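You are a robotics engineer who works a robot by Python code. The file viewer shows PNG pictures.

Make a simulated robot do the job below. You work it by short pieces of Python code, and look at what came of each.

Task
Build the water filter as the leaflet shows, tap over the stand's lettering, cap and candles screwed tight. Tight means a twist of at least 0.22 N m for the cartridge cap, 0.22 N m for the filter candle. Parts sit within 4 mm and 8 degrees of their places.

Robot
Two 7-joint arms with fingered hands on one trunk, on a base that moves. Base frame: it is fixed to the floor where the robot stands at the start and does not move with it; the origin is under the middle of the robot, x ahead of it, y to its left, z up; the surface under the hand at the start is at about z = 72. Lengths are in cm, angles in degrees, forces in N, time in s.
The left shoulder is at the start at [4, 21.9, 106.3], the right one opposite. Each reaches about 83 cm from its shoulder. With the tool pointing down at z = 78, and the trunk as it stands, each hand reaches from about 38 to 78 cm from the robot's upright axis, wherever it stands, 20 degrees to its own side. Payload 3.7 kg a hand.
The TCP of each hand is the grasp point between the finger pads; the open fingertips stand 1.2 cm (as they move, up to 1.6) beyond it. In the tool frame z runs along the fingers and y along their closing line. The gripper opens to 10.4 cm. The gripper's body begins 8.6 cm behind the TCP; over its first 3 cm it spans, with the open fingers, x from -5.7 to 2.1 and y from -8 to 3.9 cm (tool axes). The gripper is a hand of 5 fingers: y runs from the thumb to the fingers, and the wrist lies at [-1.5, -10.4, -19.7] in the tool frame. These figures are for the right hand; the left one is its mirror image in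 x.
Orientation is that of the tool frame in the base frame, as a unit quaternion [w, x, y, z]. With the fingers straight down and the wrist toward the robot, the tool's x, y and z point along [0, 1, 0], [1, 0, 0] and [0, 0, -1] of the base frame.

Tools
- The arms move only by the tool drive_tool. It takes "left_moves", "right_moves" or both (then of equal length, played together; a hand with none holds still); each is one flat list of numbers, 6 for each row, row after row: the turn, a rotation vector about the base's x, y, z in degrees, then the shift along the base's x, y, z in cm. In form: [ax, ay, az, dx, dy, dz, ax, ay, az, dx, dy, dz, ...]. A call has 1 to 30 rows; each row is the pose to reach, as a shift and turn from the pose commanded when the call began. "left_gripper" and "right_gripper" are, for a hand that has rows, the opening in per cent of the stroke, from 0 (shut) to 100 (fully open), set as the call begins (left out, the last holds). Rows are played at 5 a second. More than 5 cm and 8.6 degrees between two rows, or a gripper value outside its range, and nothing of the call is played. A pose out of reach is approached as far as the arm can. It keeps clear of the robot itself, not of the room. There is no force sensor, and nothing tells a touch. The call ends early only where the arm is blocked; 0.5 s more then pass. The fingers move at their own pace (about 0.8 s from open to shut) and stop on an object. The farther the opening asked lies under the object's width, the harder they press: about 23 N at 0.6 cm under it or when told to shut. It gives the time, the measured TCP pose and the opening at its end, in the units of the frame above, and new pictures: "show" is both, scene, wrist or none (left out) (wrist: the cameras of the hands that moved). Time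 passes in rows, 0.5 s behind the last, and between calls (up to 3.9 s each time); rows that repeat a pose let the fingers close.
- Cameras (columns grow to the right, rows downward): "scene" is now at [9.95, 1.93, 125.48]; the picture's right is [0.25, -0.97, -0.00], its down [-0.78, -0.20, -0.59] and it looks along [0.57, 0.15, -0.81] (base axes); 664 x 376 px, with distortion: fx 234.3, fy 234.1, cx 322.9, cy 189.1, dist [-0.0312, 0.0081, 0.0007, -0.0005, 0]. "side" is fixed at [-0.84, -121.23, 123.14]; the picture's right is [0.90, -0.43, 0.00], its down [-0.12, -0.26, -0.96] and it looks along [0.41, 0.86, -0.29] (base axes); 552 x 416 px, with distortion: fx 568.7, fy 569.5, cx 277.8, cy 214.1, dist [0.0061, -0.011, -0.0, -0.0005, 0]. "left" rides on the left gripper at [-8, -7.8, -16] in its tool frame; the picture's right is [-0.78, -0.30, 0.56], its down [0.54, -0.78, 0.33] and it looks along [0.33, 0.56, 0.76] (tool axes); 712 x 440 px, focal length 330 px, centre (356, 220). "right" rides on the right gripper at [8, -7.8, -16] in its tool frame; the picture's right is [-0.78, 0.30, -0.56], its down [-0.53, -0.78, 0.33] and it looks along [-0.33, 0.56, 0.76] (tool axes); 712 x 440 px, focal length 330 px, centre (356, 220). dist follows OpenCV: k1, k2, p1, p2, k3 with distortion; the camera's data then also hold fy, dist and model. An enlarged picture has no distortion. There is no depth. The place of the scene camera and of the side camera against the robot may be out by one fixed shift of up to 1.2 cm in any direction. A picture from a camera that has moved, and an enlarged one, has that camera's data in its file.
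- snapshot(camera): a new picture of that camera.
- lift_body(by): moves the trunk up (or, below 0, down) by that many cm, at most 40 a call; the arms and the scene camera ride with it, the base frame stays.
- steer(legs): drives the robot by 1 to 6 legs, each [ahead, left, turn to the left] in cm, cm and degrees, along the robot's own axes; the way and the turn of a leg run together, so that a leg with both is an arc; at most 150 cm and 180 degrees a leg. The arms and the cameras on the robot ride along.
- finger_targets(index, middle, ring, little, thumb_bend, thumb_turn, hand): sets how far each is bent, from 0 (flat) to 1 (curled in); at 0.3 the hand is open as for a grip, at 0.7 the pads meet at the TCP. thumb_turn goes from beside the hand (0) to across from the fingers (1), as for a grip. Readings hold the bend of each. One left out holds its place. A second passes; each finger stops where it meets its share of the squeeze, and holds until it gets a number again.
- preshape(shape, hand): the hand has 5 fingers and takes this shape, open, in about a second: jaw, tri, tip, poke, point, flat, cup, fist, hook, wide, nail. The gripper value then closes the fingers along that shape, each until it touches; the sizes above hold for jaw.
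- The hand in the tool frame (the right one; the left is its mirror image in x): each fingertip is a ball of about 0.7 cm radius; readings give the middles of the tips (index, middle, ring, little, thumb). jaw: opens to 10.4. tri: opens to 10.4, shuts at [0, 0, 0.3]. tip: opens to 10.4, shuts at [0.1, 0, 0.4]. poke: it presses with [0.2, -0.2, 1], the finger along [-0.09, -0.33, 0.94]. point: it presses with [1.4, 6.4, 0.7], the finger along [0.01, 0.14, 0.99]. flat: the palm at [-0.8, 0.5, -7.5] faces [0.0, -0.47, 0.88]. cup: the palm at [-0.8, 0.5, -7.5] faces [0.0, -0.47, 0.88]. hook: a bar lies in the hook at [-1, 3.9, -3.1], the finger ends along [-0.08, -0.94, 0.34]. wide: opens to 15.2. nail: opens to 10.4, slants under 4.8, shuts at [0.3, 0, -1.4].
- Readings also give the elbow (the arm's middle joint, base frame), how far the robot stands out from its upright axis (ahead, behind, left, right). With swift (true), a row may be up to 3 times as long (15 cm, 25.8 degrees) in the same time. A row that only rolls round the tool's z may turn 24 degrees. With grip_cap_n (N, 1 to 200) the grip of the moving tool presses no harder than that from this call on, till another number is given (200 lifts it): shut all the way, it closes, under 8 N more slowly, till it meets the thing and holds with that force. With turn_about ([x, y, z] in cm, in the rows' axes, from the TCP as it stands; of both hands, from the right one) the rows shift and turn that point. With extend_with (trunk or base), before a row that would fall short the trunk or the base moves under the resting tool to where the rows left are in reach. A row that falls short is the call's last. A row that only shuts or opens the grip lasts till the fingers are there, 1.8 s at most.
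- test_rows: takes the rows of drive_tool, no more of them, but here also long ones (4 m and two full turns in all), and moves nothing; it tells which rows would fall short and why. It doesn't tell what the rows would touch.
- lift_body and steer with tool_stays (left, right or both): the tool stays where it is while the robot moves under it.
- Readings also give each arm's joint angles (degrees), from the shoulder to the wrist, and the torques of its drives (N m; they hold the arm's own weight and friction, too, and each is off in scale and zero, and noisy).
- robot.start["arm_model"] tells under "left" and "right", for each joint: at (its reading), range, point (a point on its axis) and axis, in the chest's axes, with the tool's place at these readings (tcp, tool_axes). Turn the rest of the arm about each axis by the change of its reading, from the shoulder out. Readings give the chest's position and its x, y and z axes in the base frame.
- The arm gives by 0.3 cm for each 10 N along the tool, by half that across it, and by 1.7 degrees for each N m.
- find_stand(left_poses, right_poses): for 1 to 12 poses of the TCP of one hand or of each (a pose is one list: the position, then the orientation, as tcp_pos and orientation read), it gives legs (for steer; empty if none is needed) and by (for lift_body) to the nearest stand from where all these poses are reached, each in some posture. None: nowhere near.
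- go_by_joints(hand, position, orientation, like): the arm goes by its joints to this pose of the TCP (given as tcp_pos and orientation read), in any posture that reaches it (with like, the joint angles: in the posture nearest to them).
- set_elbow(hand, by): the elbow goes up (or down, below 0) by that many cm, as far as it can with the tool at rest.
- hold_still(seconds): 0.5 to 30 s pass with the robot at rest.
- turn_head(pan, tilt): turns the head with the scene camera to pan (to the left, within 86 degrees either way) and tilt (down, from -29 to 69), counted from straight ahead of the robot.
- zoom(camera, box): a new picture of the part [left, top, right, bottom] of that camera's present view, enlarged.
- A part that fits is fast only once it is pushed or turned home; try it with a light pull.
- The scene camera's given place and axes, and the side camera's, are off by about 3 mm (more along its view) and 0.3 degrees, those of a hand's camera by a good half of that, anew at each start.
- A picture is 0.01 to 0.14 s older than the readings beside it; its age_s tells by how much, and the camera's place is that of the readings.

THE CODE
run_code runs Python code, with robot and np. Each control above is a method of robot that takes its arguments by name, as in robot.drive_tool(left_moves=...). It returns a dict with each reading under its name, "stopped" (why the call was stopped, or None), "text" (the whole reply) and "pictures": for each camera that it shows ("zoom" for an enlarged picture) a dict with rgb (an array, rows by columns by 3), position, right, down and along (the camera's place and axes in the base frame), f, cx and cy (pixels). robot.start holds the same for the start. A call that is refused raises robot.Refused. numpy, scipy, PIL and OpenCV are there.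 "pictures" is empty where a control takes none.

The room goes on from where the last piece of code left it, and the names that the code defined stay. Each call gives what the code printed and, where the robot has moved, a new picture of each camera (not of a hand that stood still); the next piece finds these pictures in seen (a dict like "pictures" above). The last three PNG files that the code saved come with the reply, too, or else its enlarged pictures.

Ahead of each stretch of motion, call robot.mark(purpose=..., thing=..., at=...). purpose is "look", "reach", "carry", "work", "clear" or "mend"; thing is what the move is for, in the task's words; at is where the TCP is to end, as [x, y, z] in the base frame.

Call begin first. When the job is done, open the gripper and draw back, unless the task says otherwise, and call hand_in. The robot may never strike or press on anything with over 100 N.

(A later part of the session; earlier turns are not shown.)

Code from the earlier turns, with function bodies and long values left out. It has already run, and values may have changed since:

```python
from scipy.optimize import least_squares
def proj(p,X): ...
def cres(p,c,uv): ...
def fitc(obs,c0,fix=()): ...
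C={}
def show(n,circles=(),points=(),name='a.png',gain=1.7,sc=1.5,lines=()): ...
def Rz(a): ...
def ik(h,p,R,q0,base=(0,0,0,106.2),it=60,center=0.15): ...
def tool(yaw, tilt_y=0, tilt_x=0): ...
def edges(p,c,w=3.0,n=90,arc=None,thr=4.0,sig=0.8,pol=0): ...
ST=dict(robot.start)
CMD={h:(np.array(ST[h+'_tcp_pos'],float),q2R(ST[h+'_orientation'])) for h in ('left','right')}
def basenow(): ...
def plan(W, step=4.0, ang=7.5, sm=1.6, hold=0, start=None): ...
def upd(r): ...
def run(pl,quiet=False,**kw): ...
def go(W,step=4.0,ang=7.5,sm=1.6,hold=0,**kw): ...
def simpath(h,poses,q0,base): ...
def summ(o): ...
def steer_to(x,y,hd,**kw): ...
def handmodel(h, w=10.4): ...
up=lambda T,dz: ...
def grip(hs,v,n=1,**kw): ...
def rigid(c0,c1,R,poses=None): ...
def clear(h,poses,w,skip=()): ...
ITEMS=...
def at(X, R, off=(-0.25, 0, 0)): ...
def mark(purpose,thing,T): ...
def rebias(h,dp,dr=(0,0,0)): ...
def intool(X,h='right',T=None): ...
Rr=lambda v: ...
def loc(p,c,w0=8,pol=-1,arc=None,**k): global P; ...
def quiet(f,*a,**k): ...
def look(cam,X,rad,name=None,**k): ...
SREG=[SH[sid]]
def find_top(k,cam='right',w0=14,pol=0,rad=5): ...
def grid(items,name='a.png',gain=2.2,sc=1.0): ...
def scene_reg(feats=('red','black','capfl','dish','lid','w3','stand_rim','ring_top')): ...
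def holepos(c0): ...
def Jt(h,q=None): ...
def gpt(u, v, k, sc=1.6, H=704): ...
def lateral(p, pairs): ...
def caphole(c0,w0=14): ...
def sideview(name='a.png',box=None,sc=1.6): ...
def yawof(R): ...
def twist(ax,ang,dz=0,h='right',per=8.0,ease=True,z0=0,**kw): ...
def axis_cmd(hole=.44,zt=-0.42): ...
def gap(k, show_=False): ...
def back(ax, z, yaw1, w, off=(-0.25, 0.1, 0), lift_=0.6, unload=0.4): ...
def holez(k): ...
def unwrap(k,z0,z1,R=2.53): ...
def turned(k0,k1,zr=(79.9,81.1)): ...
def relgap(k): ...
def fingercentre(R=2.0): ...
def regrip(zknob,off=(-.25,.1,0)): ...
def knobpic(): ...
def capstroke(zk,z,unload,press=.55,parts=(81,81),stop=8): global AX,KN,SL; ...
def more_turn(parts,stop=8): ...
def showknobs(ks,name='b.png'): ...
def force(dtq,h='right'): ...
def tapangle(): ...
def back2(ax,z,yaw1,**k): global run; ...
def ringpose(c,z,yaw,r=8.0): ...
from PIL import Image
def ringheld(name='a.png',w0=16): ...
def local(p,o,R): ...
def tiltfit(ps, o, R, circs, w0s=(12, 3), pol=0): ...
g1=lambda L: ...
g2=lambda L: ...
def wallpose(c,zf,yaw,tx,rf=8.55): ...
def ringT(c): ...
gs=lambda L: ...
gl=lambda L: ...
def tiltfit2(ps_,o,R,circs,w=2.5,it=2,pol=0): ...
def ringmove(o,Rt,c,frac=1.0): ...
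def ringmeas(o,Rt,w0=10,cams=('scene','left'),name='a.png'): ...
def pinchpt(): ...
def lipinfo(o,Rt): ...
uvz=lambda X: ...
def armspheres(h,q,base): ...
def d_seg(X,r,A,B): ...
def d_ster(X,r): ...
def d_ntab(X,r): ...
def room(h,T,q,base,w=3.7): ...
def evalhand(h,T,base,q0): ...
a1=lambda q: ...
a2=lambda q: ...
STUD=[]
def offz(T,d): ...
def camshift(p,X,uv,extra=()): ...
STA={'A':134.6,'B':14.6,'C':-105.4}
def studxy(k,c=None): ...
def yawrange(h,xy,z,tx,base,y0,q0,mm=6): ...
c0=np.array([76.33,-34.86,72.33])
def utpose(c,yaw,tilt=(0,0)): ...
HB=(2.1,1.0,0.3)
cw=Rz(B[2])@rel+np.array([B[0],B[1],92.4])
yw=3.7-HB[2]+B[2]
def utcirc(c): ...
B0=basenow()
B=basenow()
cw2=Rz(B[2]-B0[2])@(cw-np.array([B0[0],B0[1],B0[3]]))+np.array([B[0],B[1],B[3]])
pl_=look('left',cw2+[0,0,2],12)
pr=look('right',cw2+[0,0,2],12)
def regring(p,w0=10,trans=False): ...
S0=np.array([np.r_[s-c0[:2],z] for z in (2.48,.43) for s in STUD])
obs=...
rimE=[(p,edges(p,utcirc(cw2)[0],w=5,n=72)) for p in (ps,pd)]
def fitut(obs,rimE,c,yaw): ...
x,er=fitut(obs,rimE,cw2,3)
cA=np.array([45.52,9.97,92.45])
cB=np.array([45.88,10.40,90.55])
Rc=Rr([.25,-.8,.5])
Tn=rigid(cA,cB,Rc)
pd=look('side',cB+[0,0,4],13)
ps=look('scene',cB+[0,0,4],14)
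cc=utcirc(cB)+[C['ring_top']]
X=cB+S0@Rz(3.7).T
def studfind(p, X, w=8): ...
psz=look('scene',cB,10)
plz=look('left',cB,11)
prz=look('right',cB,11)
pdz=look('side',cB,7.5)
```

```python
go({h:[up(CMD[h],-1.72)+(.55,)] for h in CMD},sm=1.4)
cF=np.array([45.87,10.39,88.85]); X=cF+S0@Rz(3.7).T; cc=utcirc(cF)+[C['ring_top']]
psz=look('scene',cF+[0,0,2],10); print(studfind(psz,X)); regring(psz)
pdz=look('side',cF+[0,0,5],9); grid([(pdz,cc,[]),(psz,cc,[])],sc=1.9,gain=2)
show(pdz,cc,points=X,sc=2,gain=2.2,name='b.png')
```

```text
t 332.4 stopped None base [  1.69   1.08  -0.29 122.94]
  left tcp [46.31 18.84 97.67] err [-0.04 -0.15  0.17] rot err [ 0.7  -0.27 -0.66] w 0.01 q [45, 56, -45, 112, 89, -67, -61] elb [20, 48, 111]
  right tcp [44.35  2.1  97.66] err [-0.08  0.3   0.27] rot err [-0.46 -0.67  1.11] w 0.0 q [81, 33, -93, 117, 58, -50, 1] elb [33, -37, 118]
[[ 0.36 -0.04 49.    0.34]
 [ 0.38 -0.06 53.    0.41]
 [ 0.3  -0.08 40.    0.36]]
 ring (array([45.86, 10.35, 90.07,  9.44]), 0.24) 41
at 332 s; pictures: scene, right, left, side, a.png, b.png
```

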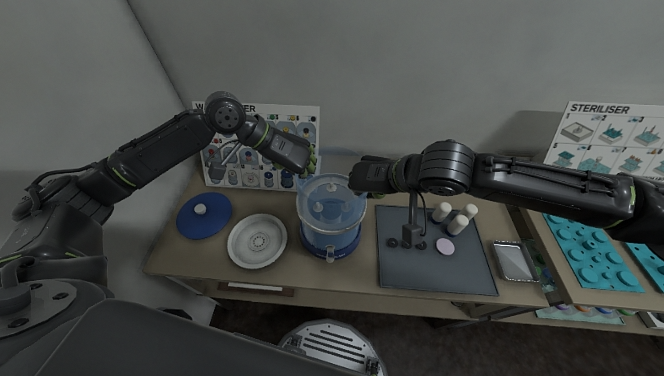

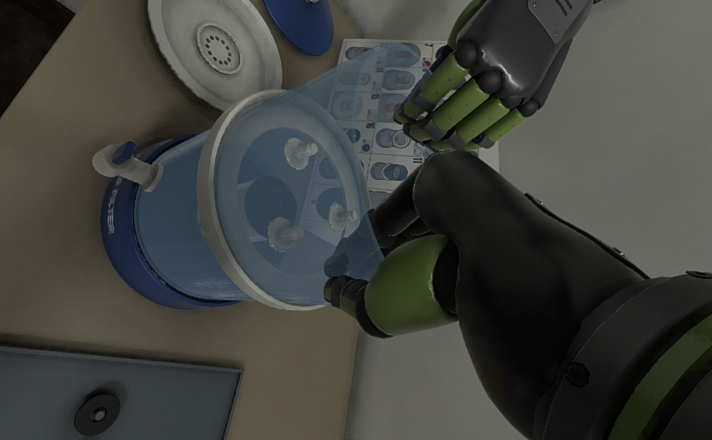

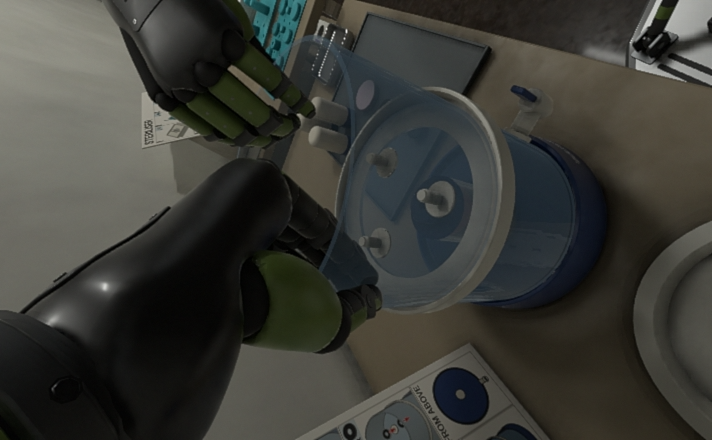

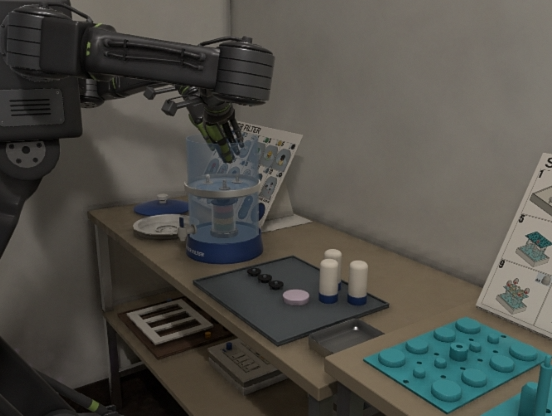

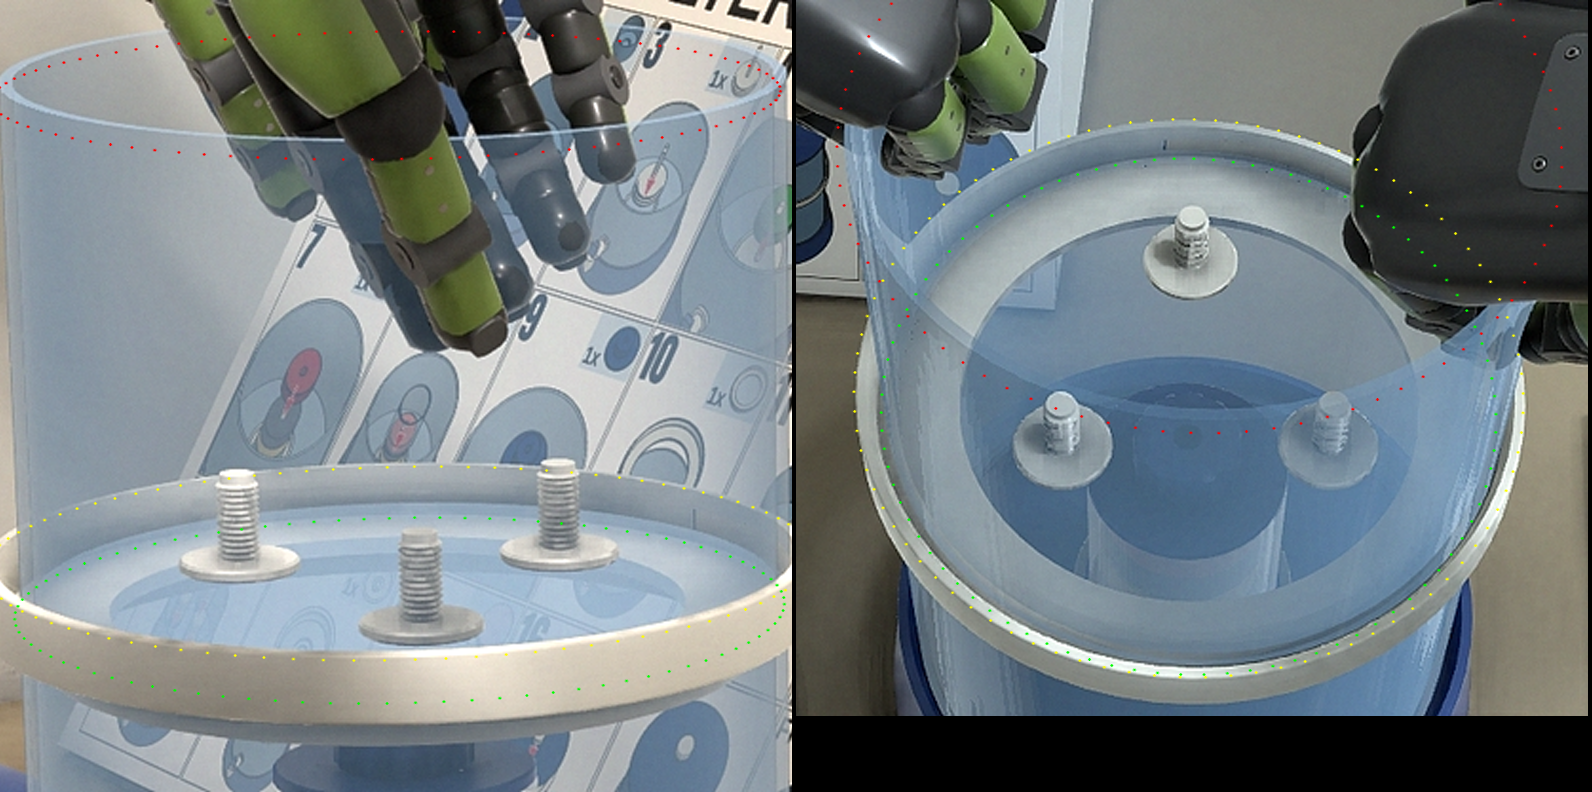

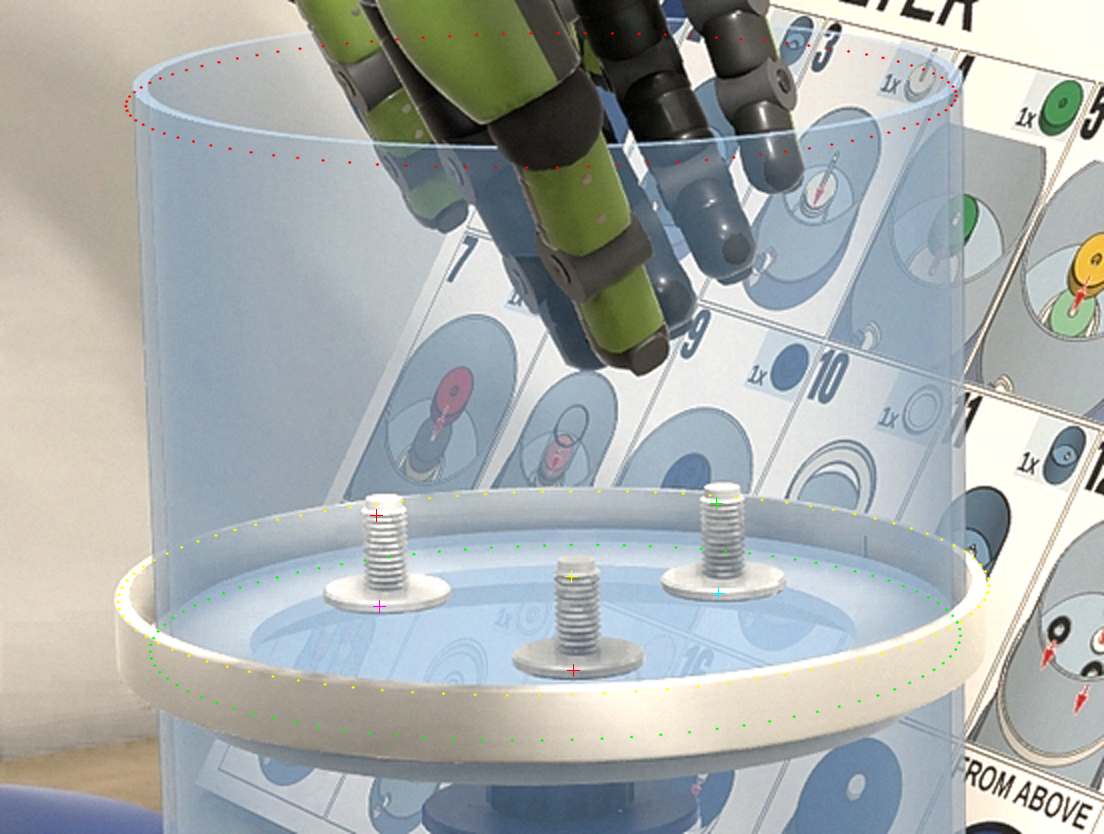

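```python
obs=[(psz,(np.array([(1060,404),(1190,217),(1333,403),(1062,443),(1190,259),(1329,443)])+[235-794,0])/1.9),(pdz,np.array([(384,498),(721,487),(576,561),(387,591),(724,578),(578,656)])/2.)]
pd=look('side',cF+[0,0,6],12); ps=look('scene',cF+[0,0,6],14)
rimE=[(p,edges(p,utcirc(cF+[.2,0,.25])[0],w=5,n=72)) for p in (ps,pd)]
x,er=fitut(obs,rimE,cF,3); print(x,er)
# washer and peg, close up
pw=look('side',np.r_[ITEMS['w2'][0],73.6],3.5); pw2=look('scene',np.r_[ITEMS['w2'][0],73.6],5); pc=look('side',np.r_[57,-27,77],6)
grid([(pw,[],[]),(pw2,[],[]),(pc,[],[])],sc=1.4,gain=2.6)
show(look('side',np.r_[ITEMS['w2'][0],73.6],3.0),[C['w1'],C['w2'],C['w3']],sc=2.2,gain=3.5,name='b.png')
```

```text
[45.99 10.28 89.21 -0.42  0.26  3.35] 0.98
at 332 s; pictures: a.png, b.png
```

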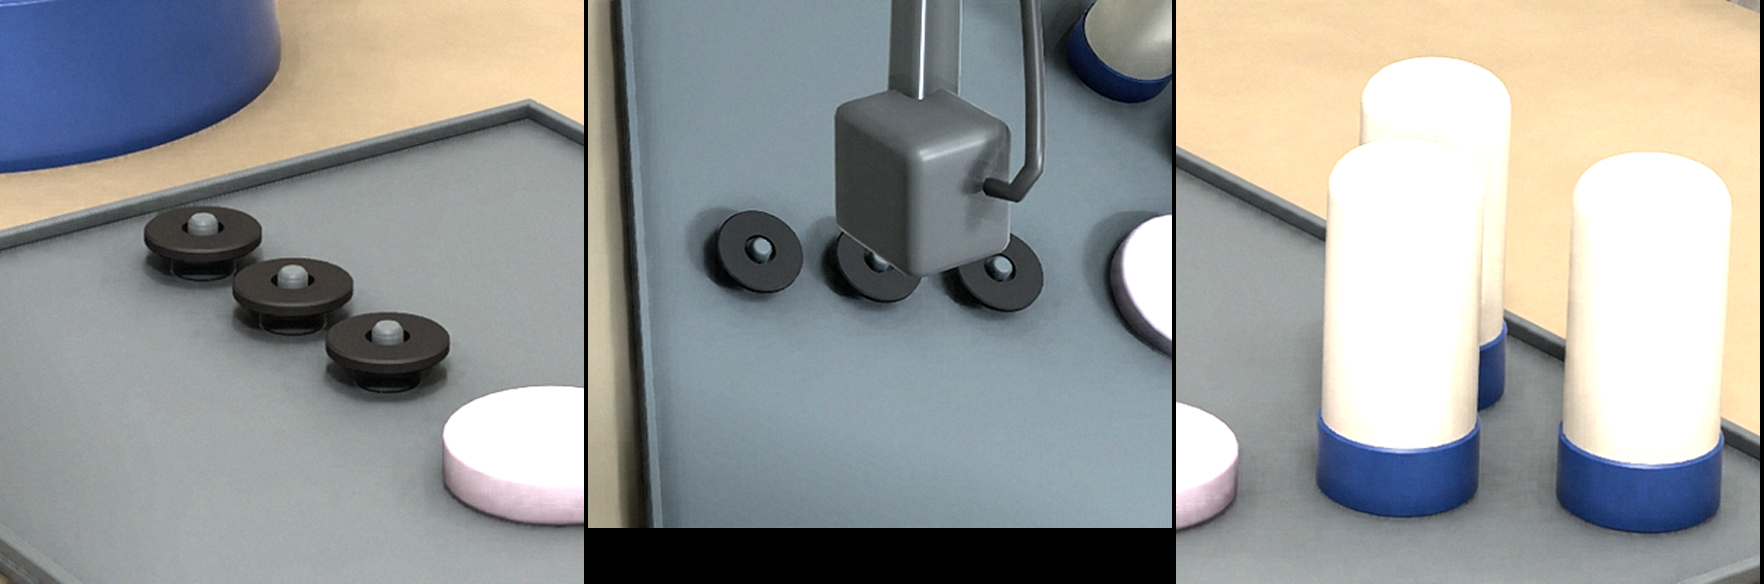

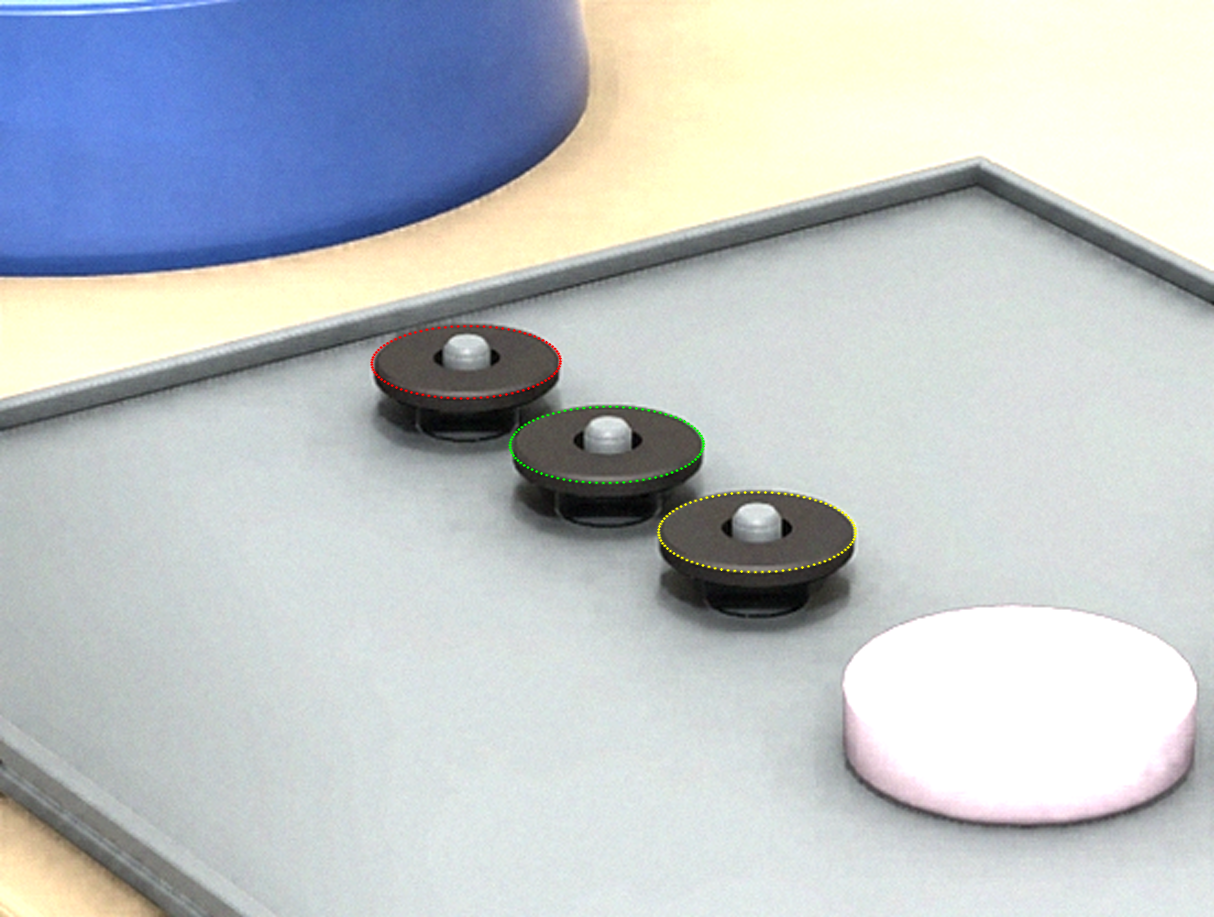

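```python
UC=np.array([46.0,10.32]); UZ=89.1; URIM=UZ+11.97
def trimodel(h,w):
    S=handmodel('right',w); keep=np.ones(len(S),bool); keep[12+24:12+48]=False; S=S[keep]
    ex=[[-2.7,2.8,-8,1.15],[-2.7,2.2,-6,1.05],[-2.6,1.6,-4.2,1.0],[-2.5,-.4,-4.6,.9],[-4.6,2.2,-8.2,1.15],[-4.3,1.8,-6.4,1],[-4,1.3,-4.9,1],[-3.7,-.6,-5.3,.9]]
    S=np.vstack([S,ex])
    if h=='left': S[:,0]*=-1
    return S
def wallgap(h,T,w,model=trimodel):
    S=model(h,w); X=T[0]+S[:,:3]@T[1].T; rho=np.linalg.norm(X[:,:2]-UC,axis=1); dz=np.maximum(0,X[:,2]-URIM)
    d=np.hypot(np.maximum(np.abs(rho-8.65)-.15,0),dz)-S[:,3]; d=np.where((dz==0)&(rho>8.5),8.5-rho-S[:,3],d); i=d.argmin(); return d[i],S[i]
B=basenow()
for k in 'ABC':
    xy=studxy(k,UC)
    for z in (90.7,91.5):
        out=[]
        for dy in range(-130,-20,10):
            T=at(np.r_[xy,z],tool(STA[k]+dy),(0,0,0)); out.append('%d:%.1f'%(STA[k]+dy,min(wallgap('right',up(T,d),3.8)[0] for d in (0,2,4))))
        print(k,z,' '.join(out))
qh2=np.array(ST['right_joint angles'])
for k,ys in (('A',(57,)),('B',(-63,-50)),('C',(177,165,190))):
    for y in ys:
        T=at(np.r_[studxy(k,UC),91.2],tool(y if y<180 else y),(0,0,0)); 
        seq=[at(np.r_[studxy(k,UC),104],tool(a),(0,0,0)) for a in np.linspace(83,y,20)]+[up(T,d) for d in np.linspace(12,0,6)]
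        o=simpath('right',seq,qh2,B); print(k,y,summ(o),o[19][0].round(),o[-1][0].round(),o[-1][3].round())
Image.new('RGB',(8,8)).save('n.png')
```

```text
A 90.7 4:-1.5 14:-1.4 24:-1.1 34:-0.7 44:-0.2 54:0.4 64:0.2 74:-0.1 84:-0.3 94:-0.5 104:-0.7
A 91.5 4:-0.8 14:-0.7 24:-0.5 34:-0.2 44:0.2 54:0.6 64:0.2 74:-0.1 84:-0.3 94:-0.5 104:-0.7
B 90.7 -115:-1.5 -105:-1.4 -95:-1.1 -85:-0.7 -75:-0.2 -65:0.4 -55:0.2 -45:-0.1 -35:-0.3 -25:-0.5 -15:-0.7
B 91.5 -115:-0.8 -105:-0.7 -95:-0.5 -85:-0.2 -75:0.2 -65:0.6 -55:0.2 -45:-0.1 -35:-0.3 -25:-0.5 -15:-0.7
C 90.7 -235:-1.5 -225:-1.4 -215:-1.1 -205:-0.7 -195:-0.2 -185:0.4 -175:0.2 -165:-0.1 -155:-0.3 -145:-0.5 -135:-0.7
C 91.5 -235:-0.8 -225:-0.7 -215:-0.5 -205:-0.2 -195:0.2 -185:0.6 -175:0.2 -165:-0.1 -155:-0.3 -145:-0.5 -135:-0.7
A 57 err 0.00 margin 34 elbow 94..102 v -31..-30 z>110 [ 84.  11. -83. 103.  65. -67.  37.] [ 66.  11. -85.  98.  47. -61.  33.] [ 34. -25. 110.]
B -63 err 0.00 margin 0 elbow 47..94 v -32..-12 z>116 [ 101.  -22. -106.   54.   85. -106.  134.] [  76.  -23.  -96.   47.   54. -107.  133.] [ 33.  -7. 116.]
B -50 err 0.00 margin 4 elbow 58..94 v -32..-15 z>117 [ 103.  -18. -105.   64.   81. -102.  128.] [  80.  -18. -102.   59.   57. -101.  129.] [ 34.  -9. 117.]
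C 177 err 0.00 margin 5 elbow 41..98 v -37..-20 z>116 [  90.   -6.  -88.   49.  122. -110. -116.] [  76.   -9.  -90.   42.  109. -103. -125.] [ 36. -14. 116.]
C 165 err 0.00 margin 10 elbow 47..98 v -37..-22 z>115 [  88.   -2.  -84.   54.  121. -104. -104.] [  75.   -4.  -86.   48.  109.  -98. -113.] [ 36. -17. 115.]
C 190 err 0.00 margin 0 elbow 36..98 v -37..-17 z>116 [  92.  -10.  -93.   45.  122. -114. -130.] [  77.  -14.  -93.   36.  107. -108. -138.] [ 35. -12. 116.]
at 332 s; pictures: n.png
```

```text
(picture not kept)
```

```python
for k in 'ABC':
    xy=studxy(k,UC); res=[]
    for y in range(-70,200,10):
        for ty in (-25,-18,-12,-6,0,6,12,18,25):
            for tx in (-5,0,5):
                T=at(np.r_[xy,91.0],tool(y,ty,tx),(0,0,.35)); g=min(wallgap('right',up(T,d),3.9)[0] for d in (0,2,4))
                if g>.45: res.append((g,y,ty,tx))
    out=[]
    for g,y,ty,tx in res:
        T=at(np.r_[xy,91.0],tool(y,ty,tx),(0,0,.35))
        q0=np.array([66,11,-85,98,47,-61,33.]); q0[6]=33-(y-57)*1.0
        q,e,m,el=ik('right',*T,np.clip(q0,-160,160),B,it=50)
        if e<.2 and m>12: out.append((round(g,1),y,ty,tx,int(m)))
    print(k,len(res),len(out))
    for ty in (-25,-18,-12,-6,0,6,12,18,25):
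        print('  ',ty,sorted([(float(o[0]),)+o[1:] for o in out if o[2]==ty],reverse=True)[:7])
Image.new('RGB',(8,8)).save('n.png')
```

```text
A 40 38
   -25 [(0.6, 190, -25, 0, 12), (0.5, 180, -25, -5, 13)]
   -18 []
   -12 []
   -6 []
   0 [(0.7, 40, 0, 5, 29), (0.5, 50, 0, 5, 30)]
   6 [(1.3, 40, 6, 5, 32), (1.1, 50, 6, 0, 35), (0.9, 50, 6, 5, 32), (0.9, 30, 6, 5, 30), (0.8, 60, 6, -5, 37), (0.7, 60, 6, 0, 35), (0.6, 70, 6, -5, 37)]
   12 [(1.6, 40, 12, 5, 34), (1.4, 50, 12, 0, 36), (1.2, 30, 12, 5, 33), (1.1, 50, 12, 5, 34), (0.9, 70, 12, -5, 37), (0.9, 60, 12, 0, 36), (0.9, 40, 12, 0, 36)]
   18 [(1.4, 50, 18, 5, 35), (1.4, 40, 18, 5, 36), (1.1, 60, 18, 0, 36), (0.9, 60, 18, 5, 33), (0.8, 70, 18, 0, 34), (0.7, 80, 18, -5, 33), (0.7, 50, 18, 0, 37)]
   25 [(1.0, 60, 25, 5, 33), (0.7, 70, 25, 5, 30), (0.7, 50, 25, 5, 36), (0.6, 80, 25, 0, 28)]
B 47 25
   -25 [(1.6, 110, -25, 5, 35), (1.4, 100, -25, 5, 35), (1.3, 120, -25, 5, 34), (1.2, 100, -25, 0, 37), (1.2, 90, -25, 0, 37), (1.1, 90, -25, 5, 34), (0.9, 110, -25, 0, 37)]
   -18 [(0.9, 120, -18, 5, 31), (0.9, 80, -18, -5, 37), (0.8, 110, -18, 5, 32), (0.8, 100, -18, 0, 35), (0.6, 130, -18, 5, 29), (0.6, 90, -18, 0, 35), (0.6, 70, -18, -5, 36)]
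   -12 []
   -6 []
   0 []
   6 []
   12 []
   18 []
   25 [(0.7, -50, 25, 5, 12), (0.6, -40, 25, 0, 14)]
C 56 15
   -25 [(1.3, 0, -25, 5, 14), (0.6, 10, -25, 5, 17)]
   -18 [(0.9, 0, -18, 5, 19), (0.8, -10, -18, 5, 16), (0.8, -20, -18, 0, 12), (0.6, 10, -18, 5, 22)]
   -12 []
   -6 []
   0 [(0.7, 160, 0, 5, 22), (0.5, 170, 0, 5, 18)]
   6 [(1.3, 160, 6, 5, 17), (0.9, 170, 6, 5, 14), (0.9, 150, 6, 5, 20), (0.5, 160, 6, 0, 14), (0.5, 140, 6, 5, 24)]
   12 [(1.2, 150, 12, 5, 15), (0.5, 140, 12, 5, 18)]
   18 []
   25 []
at 332 s; pictures: n.png
```

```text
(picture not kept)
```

```python
ITEMS.pop('ut'); ITEMS.pop('stem'); ITEMS['filter']=(UC,URIM,9.45)
TL=(np.array([44.7,31,105.5]),tool(-92,12)); Tw=at(np.r_[ITEMS['w1'][0],73.68],tool(20,3,0),(0,0,.37))
mark('clear','upper tank',TL)
run({h:[up(CMD[h],.22)] for h in CMD},left_gripper=28,right_gripper=28,quiet=True)
L0,R0=CMD['left'],CMD['right']
W={'left':[up(L0,2.5)+(2.2,),up(L0,6.5),(np.array([45.3,27,105.3]),tool(-93,14)),TL,TL],
   'right':[up(R0,2.5)+(2.2,),up(R0,6.5),(np.array([44.8,-8,103]),tool(66,-12)),up(Tw,14),up(Tw,5)+(3,)]}
W['right'][3]=(W['right'][3][0]+np.array([0,-1.5,0]),tool(32,0))
pl=plan(W); print(len(pl['right']),clear('right',pl['right'][5:],3.0,skip=('tank',)),[round(wallgap('right',T,3.0,handmodel)[0],1) for T in pl['right']])
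print(summ(simpath('right',pl['right'],ST['right_joint angles'],basenow())),summ(simpath('left',pl['left'],ST['left_joint angles'],basenow())))
Image.new('RGB',(8,8)).save('n.png')
```

```text
15 {} [np.float64(-4.0), np.float64(-3.4), np.float64(1.3), np.float64(1.6), np.float64(3.7), np.float64(5.5), np.float64(-13.7), np.float64(-14.8), np.float64(-15.4), np.float64(-17.9), np.float64(-20.7), np.float64(-21.8), np.float64(-21.3), np.float64(-23.7), np.float64(-23.5)]
err 0.00 margin 21 elbow 106..122 v -48..-42 z>103 err 0.00 margin 30 elbow 103..113 v 45..49 z>111
at 334 s; pictures: scene, right, left, side, n.png
```

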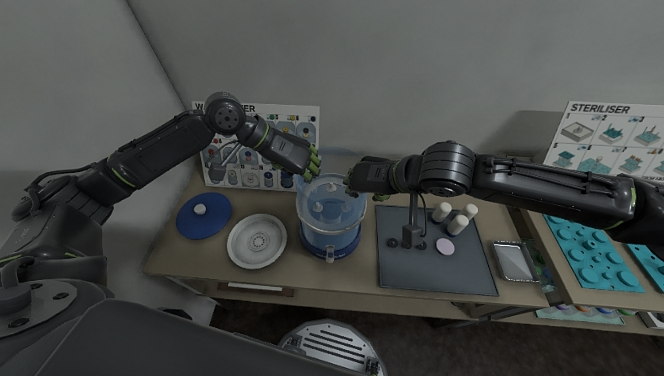

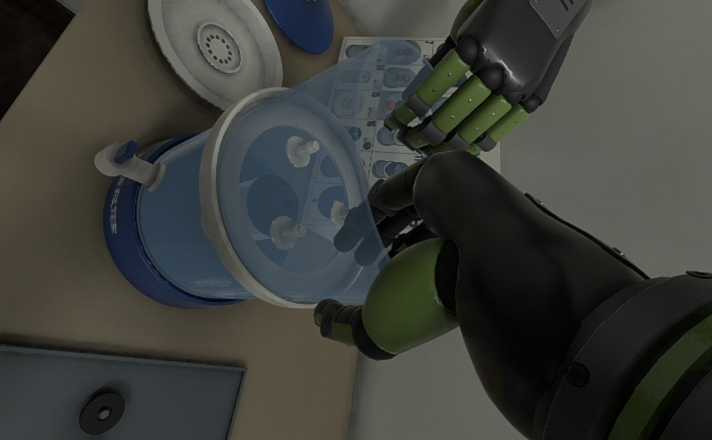

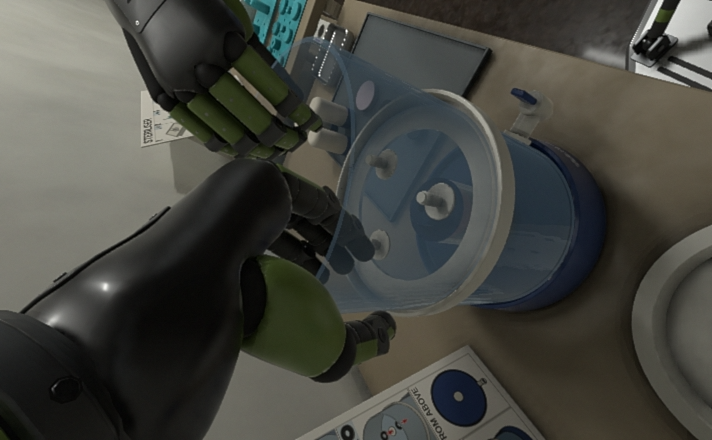

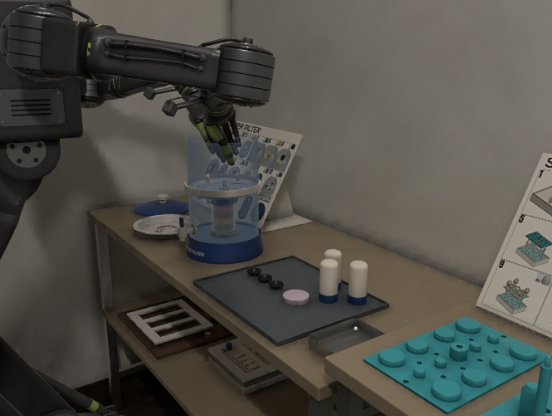

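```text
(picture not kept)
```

```python
mark('reach','washer',Tw); run(pl)
r=robot.preshape(shape='tri',hand='right'); upd(r); print(ST['right_fingertips'])
SREG[0]=np.zeros(6); sid=scene_reg(('dish','lid','pad','stand_rim'))
c,pr=find_top('w1',w0=20); c2,_=find_top('w2',w0=20)
cF=np.r_[UC,UZ]; X=cF+S0@Rz(3.4).T; cc=utcirc(cF)+[C['ring_top']]
psz=look('scene',cF+[0,0,2],10); print(studfind(psz,X)); regring(psz)
plz=look('left',cF+[0,0,2],9); print(studfind(plz,X,14))
pdz=look('side',cF+[0,0,5],9)
grid([(pr,[C['w1']],[]),(psz,cc,[]),(plz,cc+[np.r_[x,1.42] for x in X[3:]],[])],sc=1.3,gain=2)
show(pdz,cc,points=X,sc=2,gain=2.2,name='b.png')
```

```text
t 337.3 stopped None base [  1.76   1.04  -0.3  122.83]
  left tcp [ 44.53  30.63 105.3 ] err [-0.17 -0.37 -0.2 ] rot err [ 0.29  0.28 -0.74] w 3.04 q [50, 69, -36, 103, 109, -83, -67] elb [16, 52, 116]
  right tcp [45.48 -9.41 79.  ] err [-0.21  0.29 -0.05] rot err [-0.18 -0.09  0.78] w 2.92 q [52, 42, -89, 106, 22, -51, 64] elb [25, -41, 107]
[[0.84, 5.73, 0.33], [-0.95, 5.84, 0.43], [-2.46, -0.9, -5.21], [-3.65, -0.88, -5.79], [0.02, -5.76, 0.15]]
shot s206 [ 0.09  0.    0.03  0.03 -0.08  0.04] rms 0.28
w1 right [45.86 -9.86 73.85  1.62] d [ 0.17 -0.18] 34 0.76
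w2 right [ 46.64 -14.35  73.86   1.62] d [ 0.23 -0.34] 17 0.32
[[ 0.06 -0.01 50.    0.41]
 [ 0.04  0.03 54.    0.46]
 [ 0.06 -0.02 53.    0.44]]
 ring (array([45.85, 10.39, 90.07,  9.44]), 0.24) 52
[[ 0.68  0.04 38.    0.36]
 [ 0.77  0.09 51.    0.38]
 [ 0.81 -0.11 52.    0.19]]
at 352 s; pictures: scene, right, left, side, a.png, b.png
```

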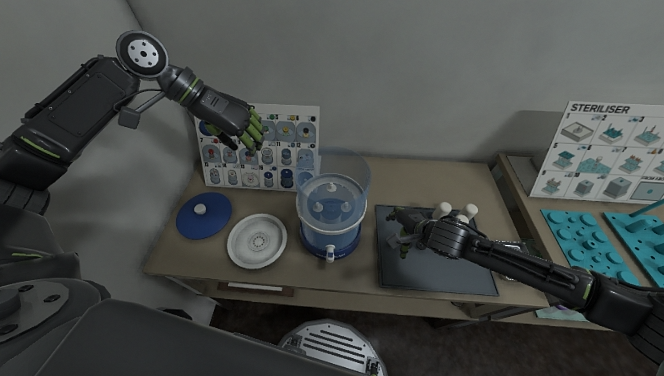

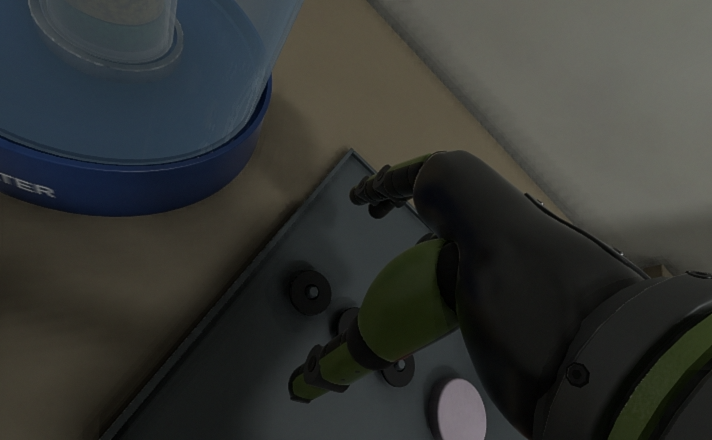

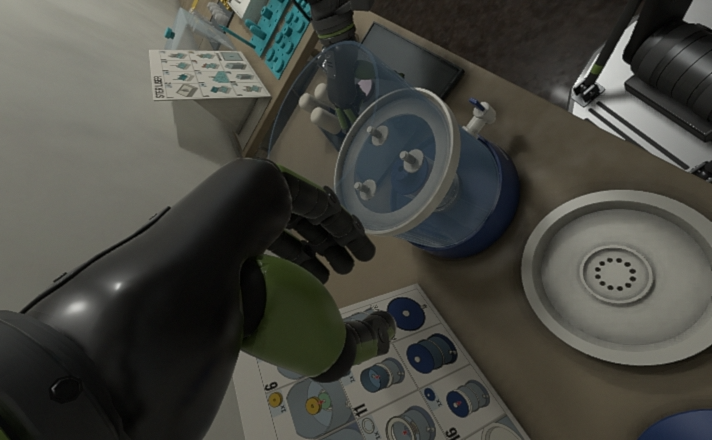

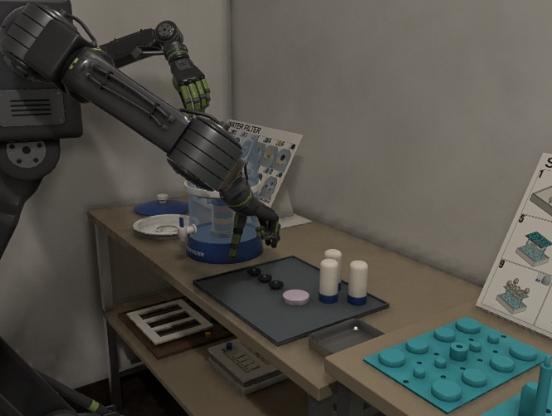

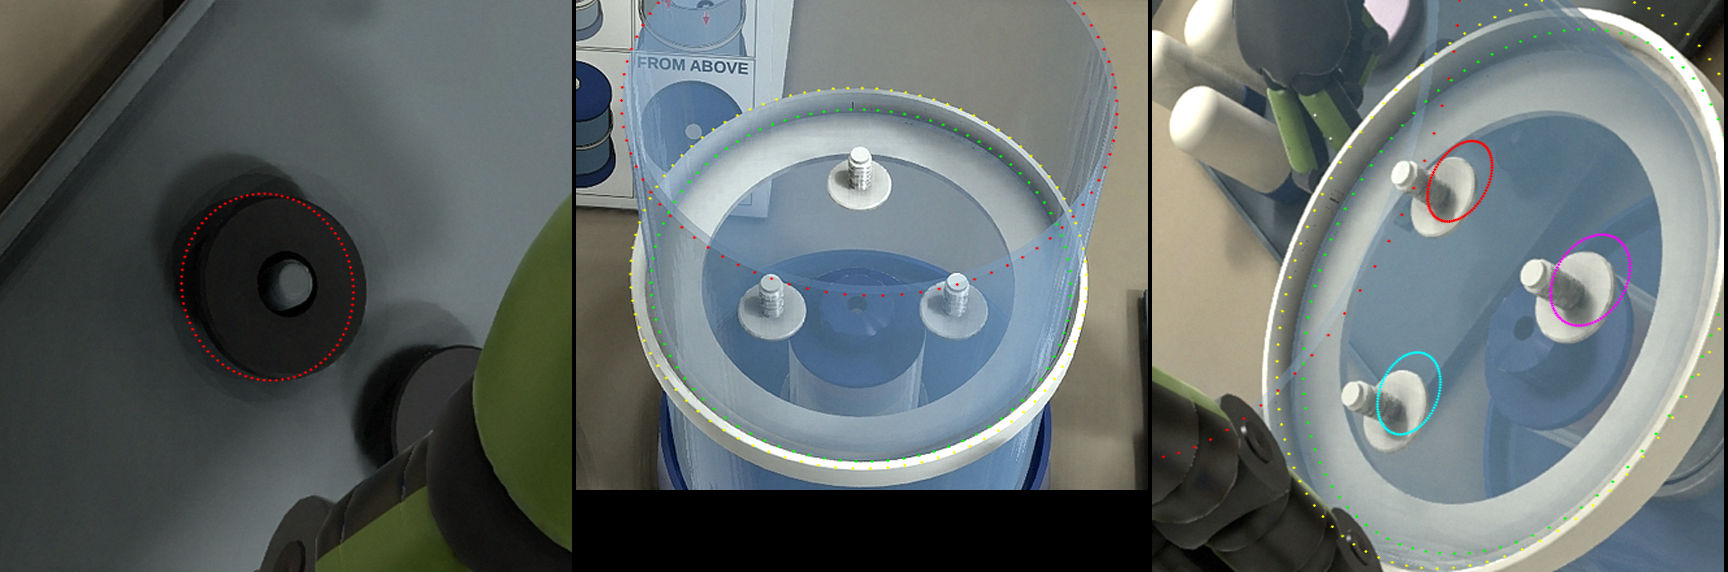

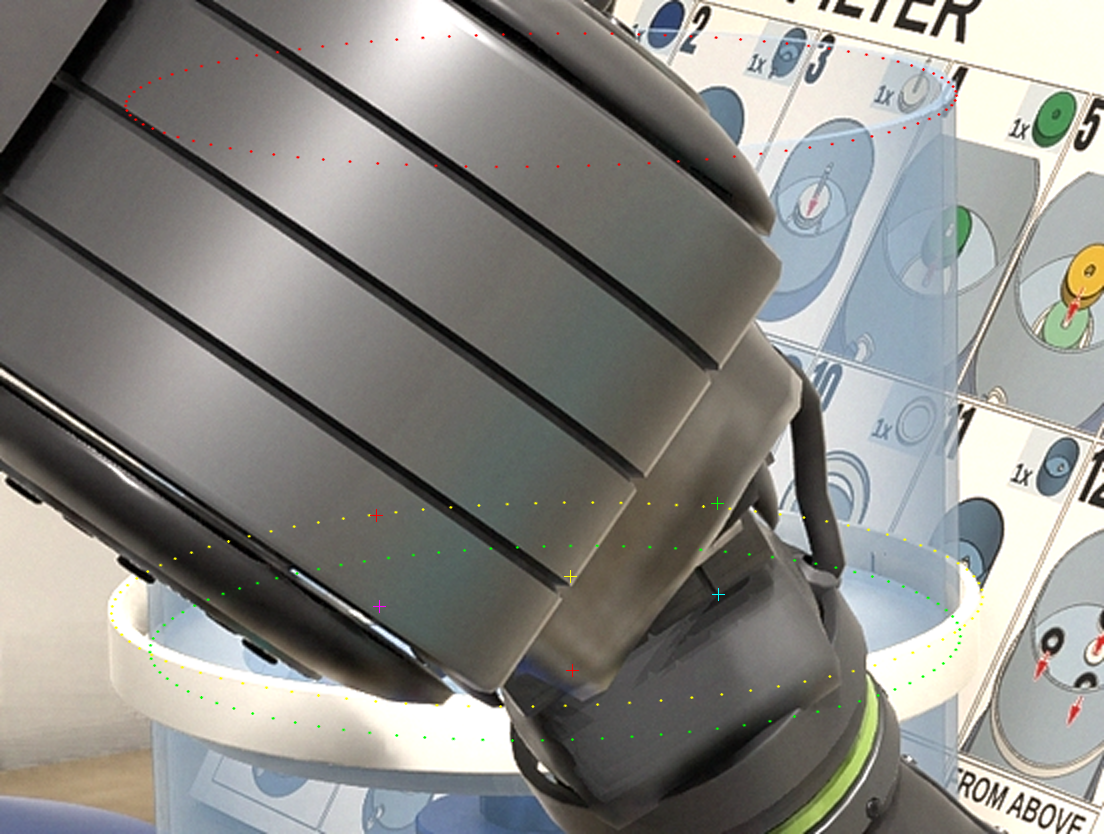

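```python
UC=np.array([46.05,10.32]); ITEMS['filter']=(UC,URIM,9.45)
rebias('right',(-.21,.29,-.05),(-.18,-.09,.78)); rebias('left',(-.17,-.37,-.2),(.29,.28,-.74))
c,pr=find_top('w1',w0=20,pol=1)
Tw=at(np.r_[ITEMS['w1'][0],73.68],tool(20,3,0),(0,0,.37))
go({'right':[up(Tw,2.2)+(1.1,),Tw+(1.1,)]},right_gripper=43); print(ST['right_fingertips'])
def tipsw(h='right'): return [CMD[h][0]+CMD[h][1]@t for t in np.array(ST[h+'_fingertips'])[[0,1,4]]]
c,pr=find_top('w1',w0=14,pol=1,rad=4); print(intool(c)); pd=look('side',C['w1'],3.2)
show(pr,[C['w1']],points=tipsw(),name='a.png',gain=3.5,sc=1.5); show(pd,[C['w1']],points=tipsw(),name='b.png',gain=3.5,sc=2)
```

```text
w1 right [45.64 -9.58 73.85  1.62] d [-0.05  0.1 ] 32 0.71
t 357.0 stopped None base [  1.76   1.05  -0.3  122.83]
  right tcp [45.67 -9.85 74.08] err [-0.02 -0.15  0.03] rot err [-0.23 -0.32 -0.22] w 4.47 q [46, 39, -89, 98, 16, -46, 66] elb [24, -40, 105]
[[0.87, 3.11, 0.48], [-0.88, 3.04, 0.39], [-2.53, -0.73, -5.54], [-3.68, -0.74, -6.15], [0.07, -2.97, 0.31]]
w1 right [45.69 -9.55 73.85  1.62] d [0.01 0.13] 19 0.18
[0.13 0.05 0.21]
at 357 s; pictures: scene, right, side, a.png, b.png
```

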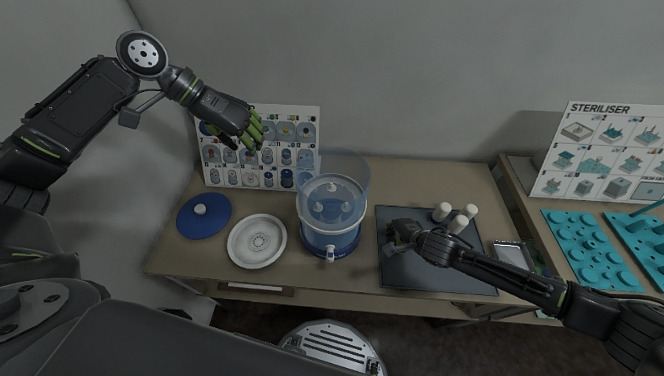

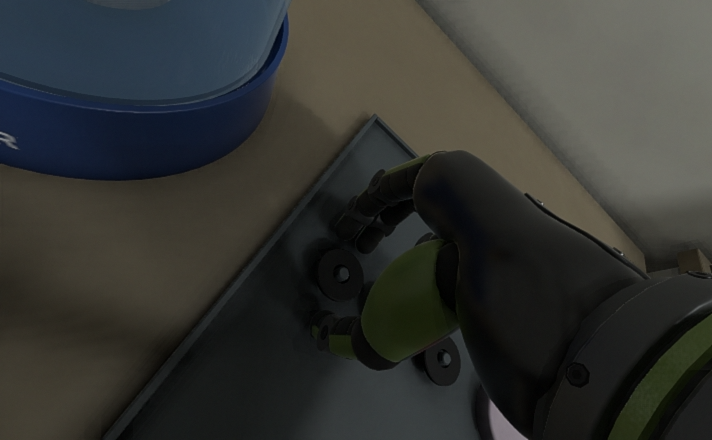

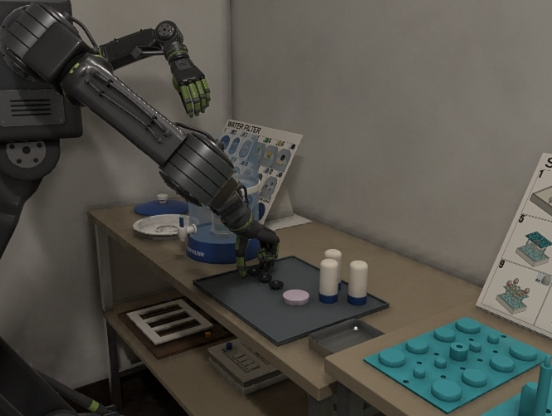

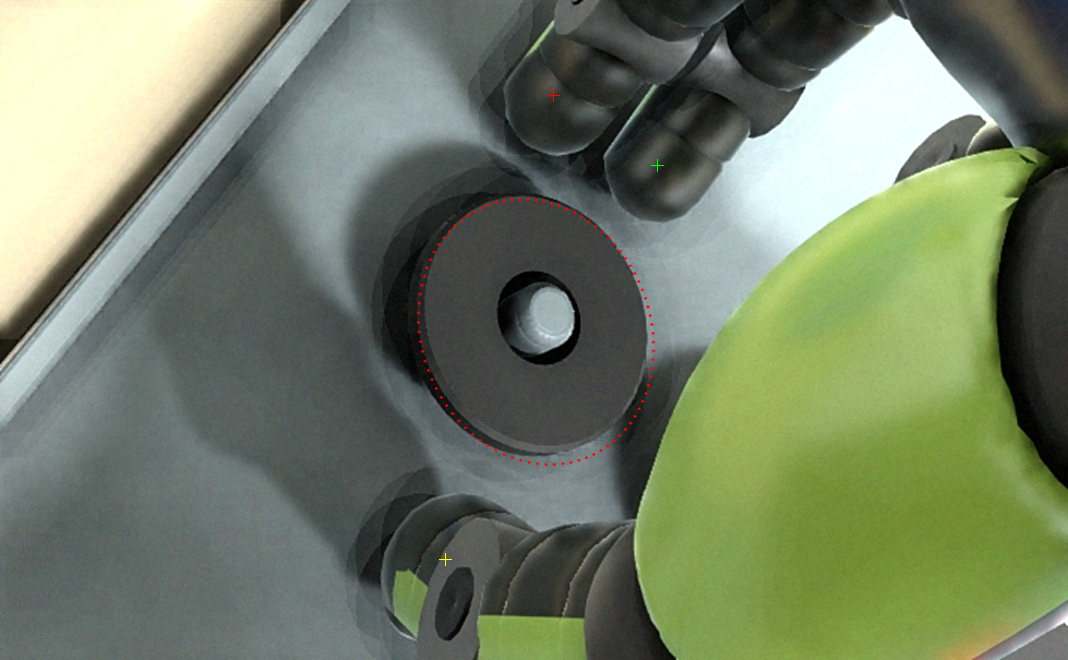

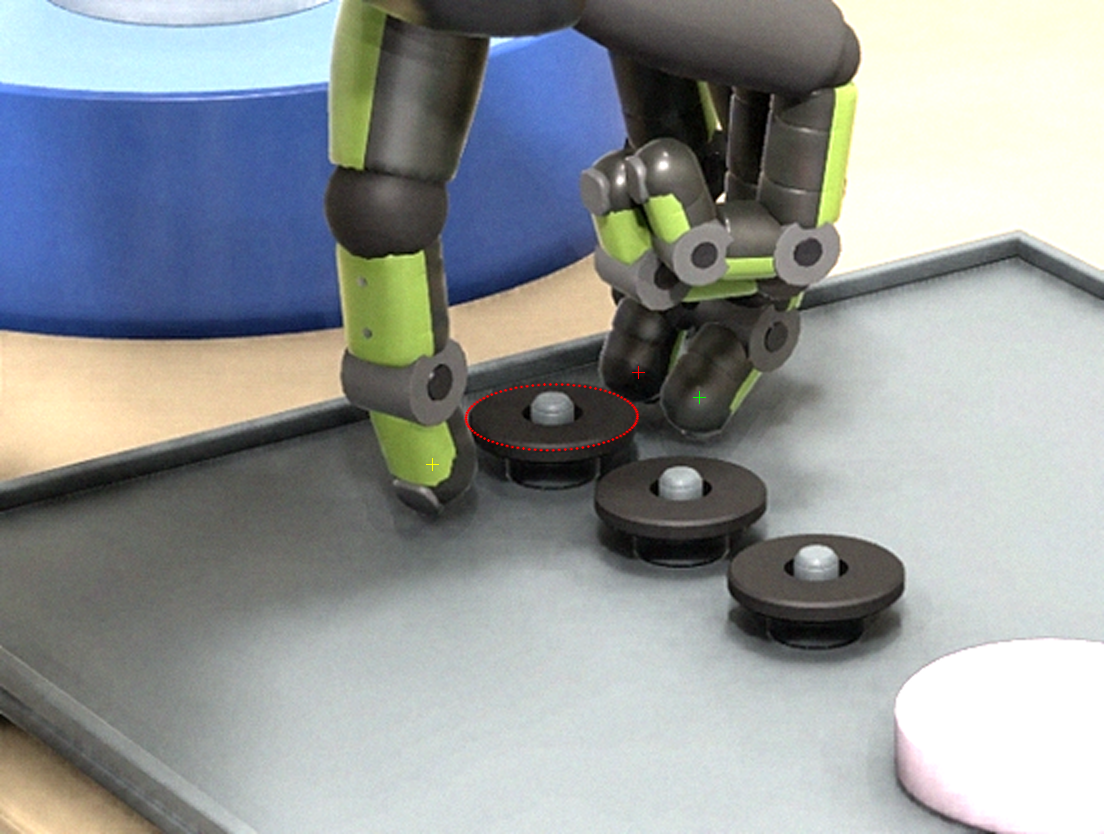

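```python
grip(['right'],0,grip_cap_n=10)
def washerfit(c,w0=14,name=None,cam='right'):
    p=look(cam,c,3.2); c=np.array(c[:3]); e1=quiet(loc,p,np.r_[c,1.57],w0=w0,pol=1); 
    cf,er=fitc([(p,e1)],np.r_[c,1.57],fix=(2,3)); e2=quiet(loc,p,np.r_[cf[:3],.57],w0=4,pol=1); ch,er2=fitc([(p,e2)],np.r_[cf[:3],.57],fix=(2,))
    print('washer outer',cf,len(e1),er,'hole',ch,len(e2),er2,'in tool',intool(ch))
    if name: show(p,[cf,ch],name=name,gain=3.5,sc=1.5)
    return cf,ch,p
cf,ch,pr=washerfit(C['w1'])
T0=CMD['right']; mark('carry','washer',at(np.r_[studxy('A',UC),90.4],tool(45,6,3),(0,0,.37)))
go({'right':[up(T0,1.0)+(.6,),up(T0,2.5)+(1.2,)]},sm=1.2); print(ST['right_fingertips'])
cf,ch,pr=washerfit(C['w1'][:3]+[0,0,2.5],name='a.png'); pd=look('side',cf,3.2); show(pd,[cf],points=tipsw(),name='b.png',gain=3.5,sc=2)
```

```text
t 358.3 stopped None base [  1.77   1.05  -0.3  122.83]
  right tcp [45.67 -9.85 74.07] err [-0.02 -0.15  0.02] rot err [-0.23 -0.32 -0.22] w 2.18 q [46, 39, -89, 98, 16, -46, 66] elb [24, -40, 105]
  tips [[0.88, 1.85, 0.52], [-0.87, 1.82, 0.41], [-2.47, -0.76, -5.63], [-3.63, -0.8, -6.26], [-0.12, -2.12, 0.27]]
washer outer [45.67 -9.61 73.85  1.57] 9 0.37 hole [45.66 -9.64 73.85  0.58] 40 0.17 in tool [ 0.06 -0.01  0.2 ]
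t 360.1 stopped None base [  1.74   1.1   -0.3  123.02]
  right tcp [45.71 -9.81 76.48] err [ 0.02 -0.11 -0.07] rot err [-0.23 -0.32 -0.22] w 1.98 q [49, 41, -90, 103, 19, -49, 66] elb [24, -41, 106]
[[0.88, 1.85, 0.52], [-0.87, 1.62, 0.37], [-2.52, -0.35, -6.62], [-3.69, -0.62, -7.03], [-0.12, -2.12, 0.27]]
washer outer [45.62 -9.64 76.35  1.57] 12 0.21 hole [45.64 -9.63 76.35  0.57] 22 0.07 in tool [ 0.07 -0.03  0.2 ]
at 360 s; pictures: scene, right, side, a.png, b.png
```

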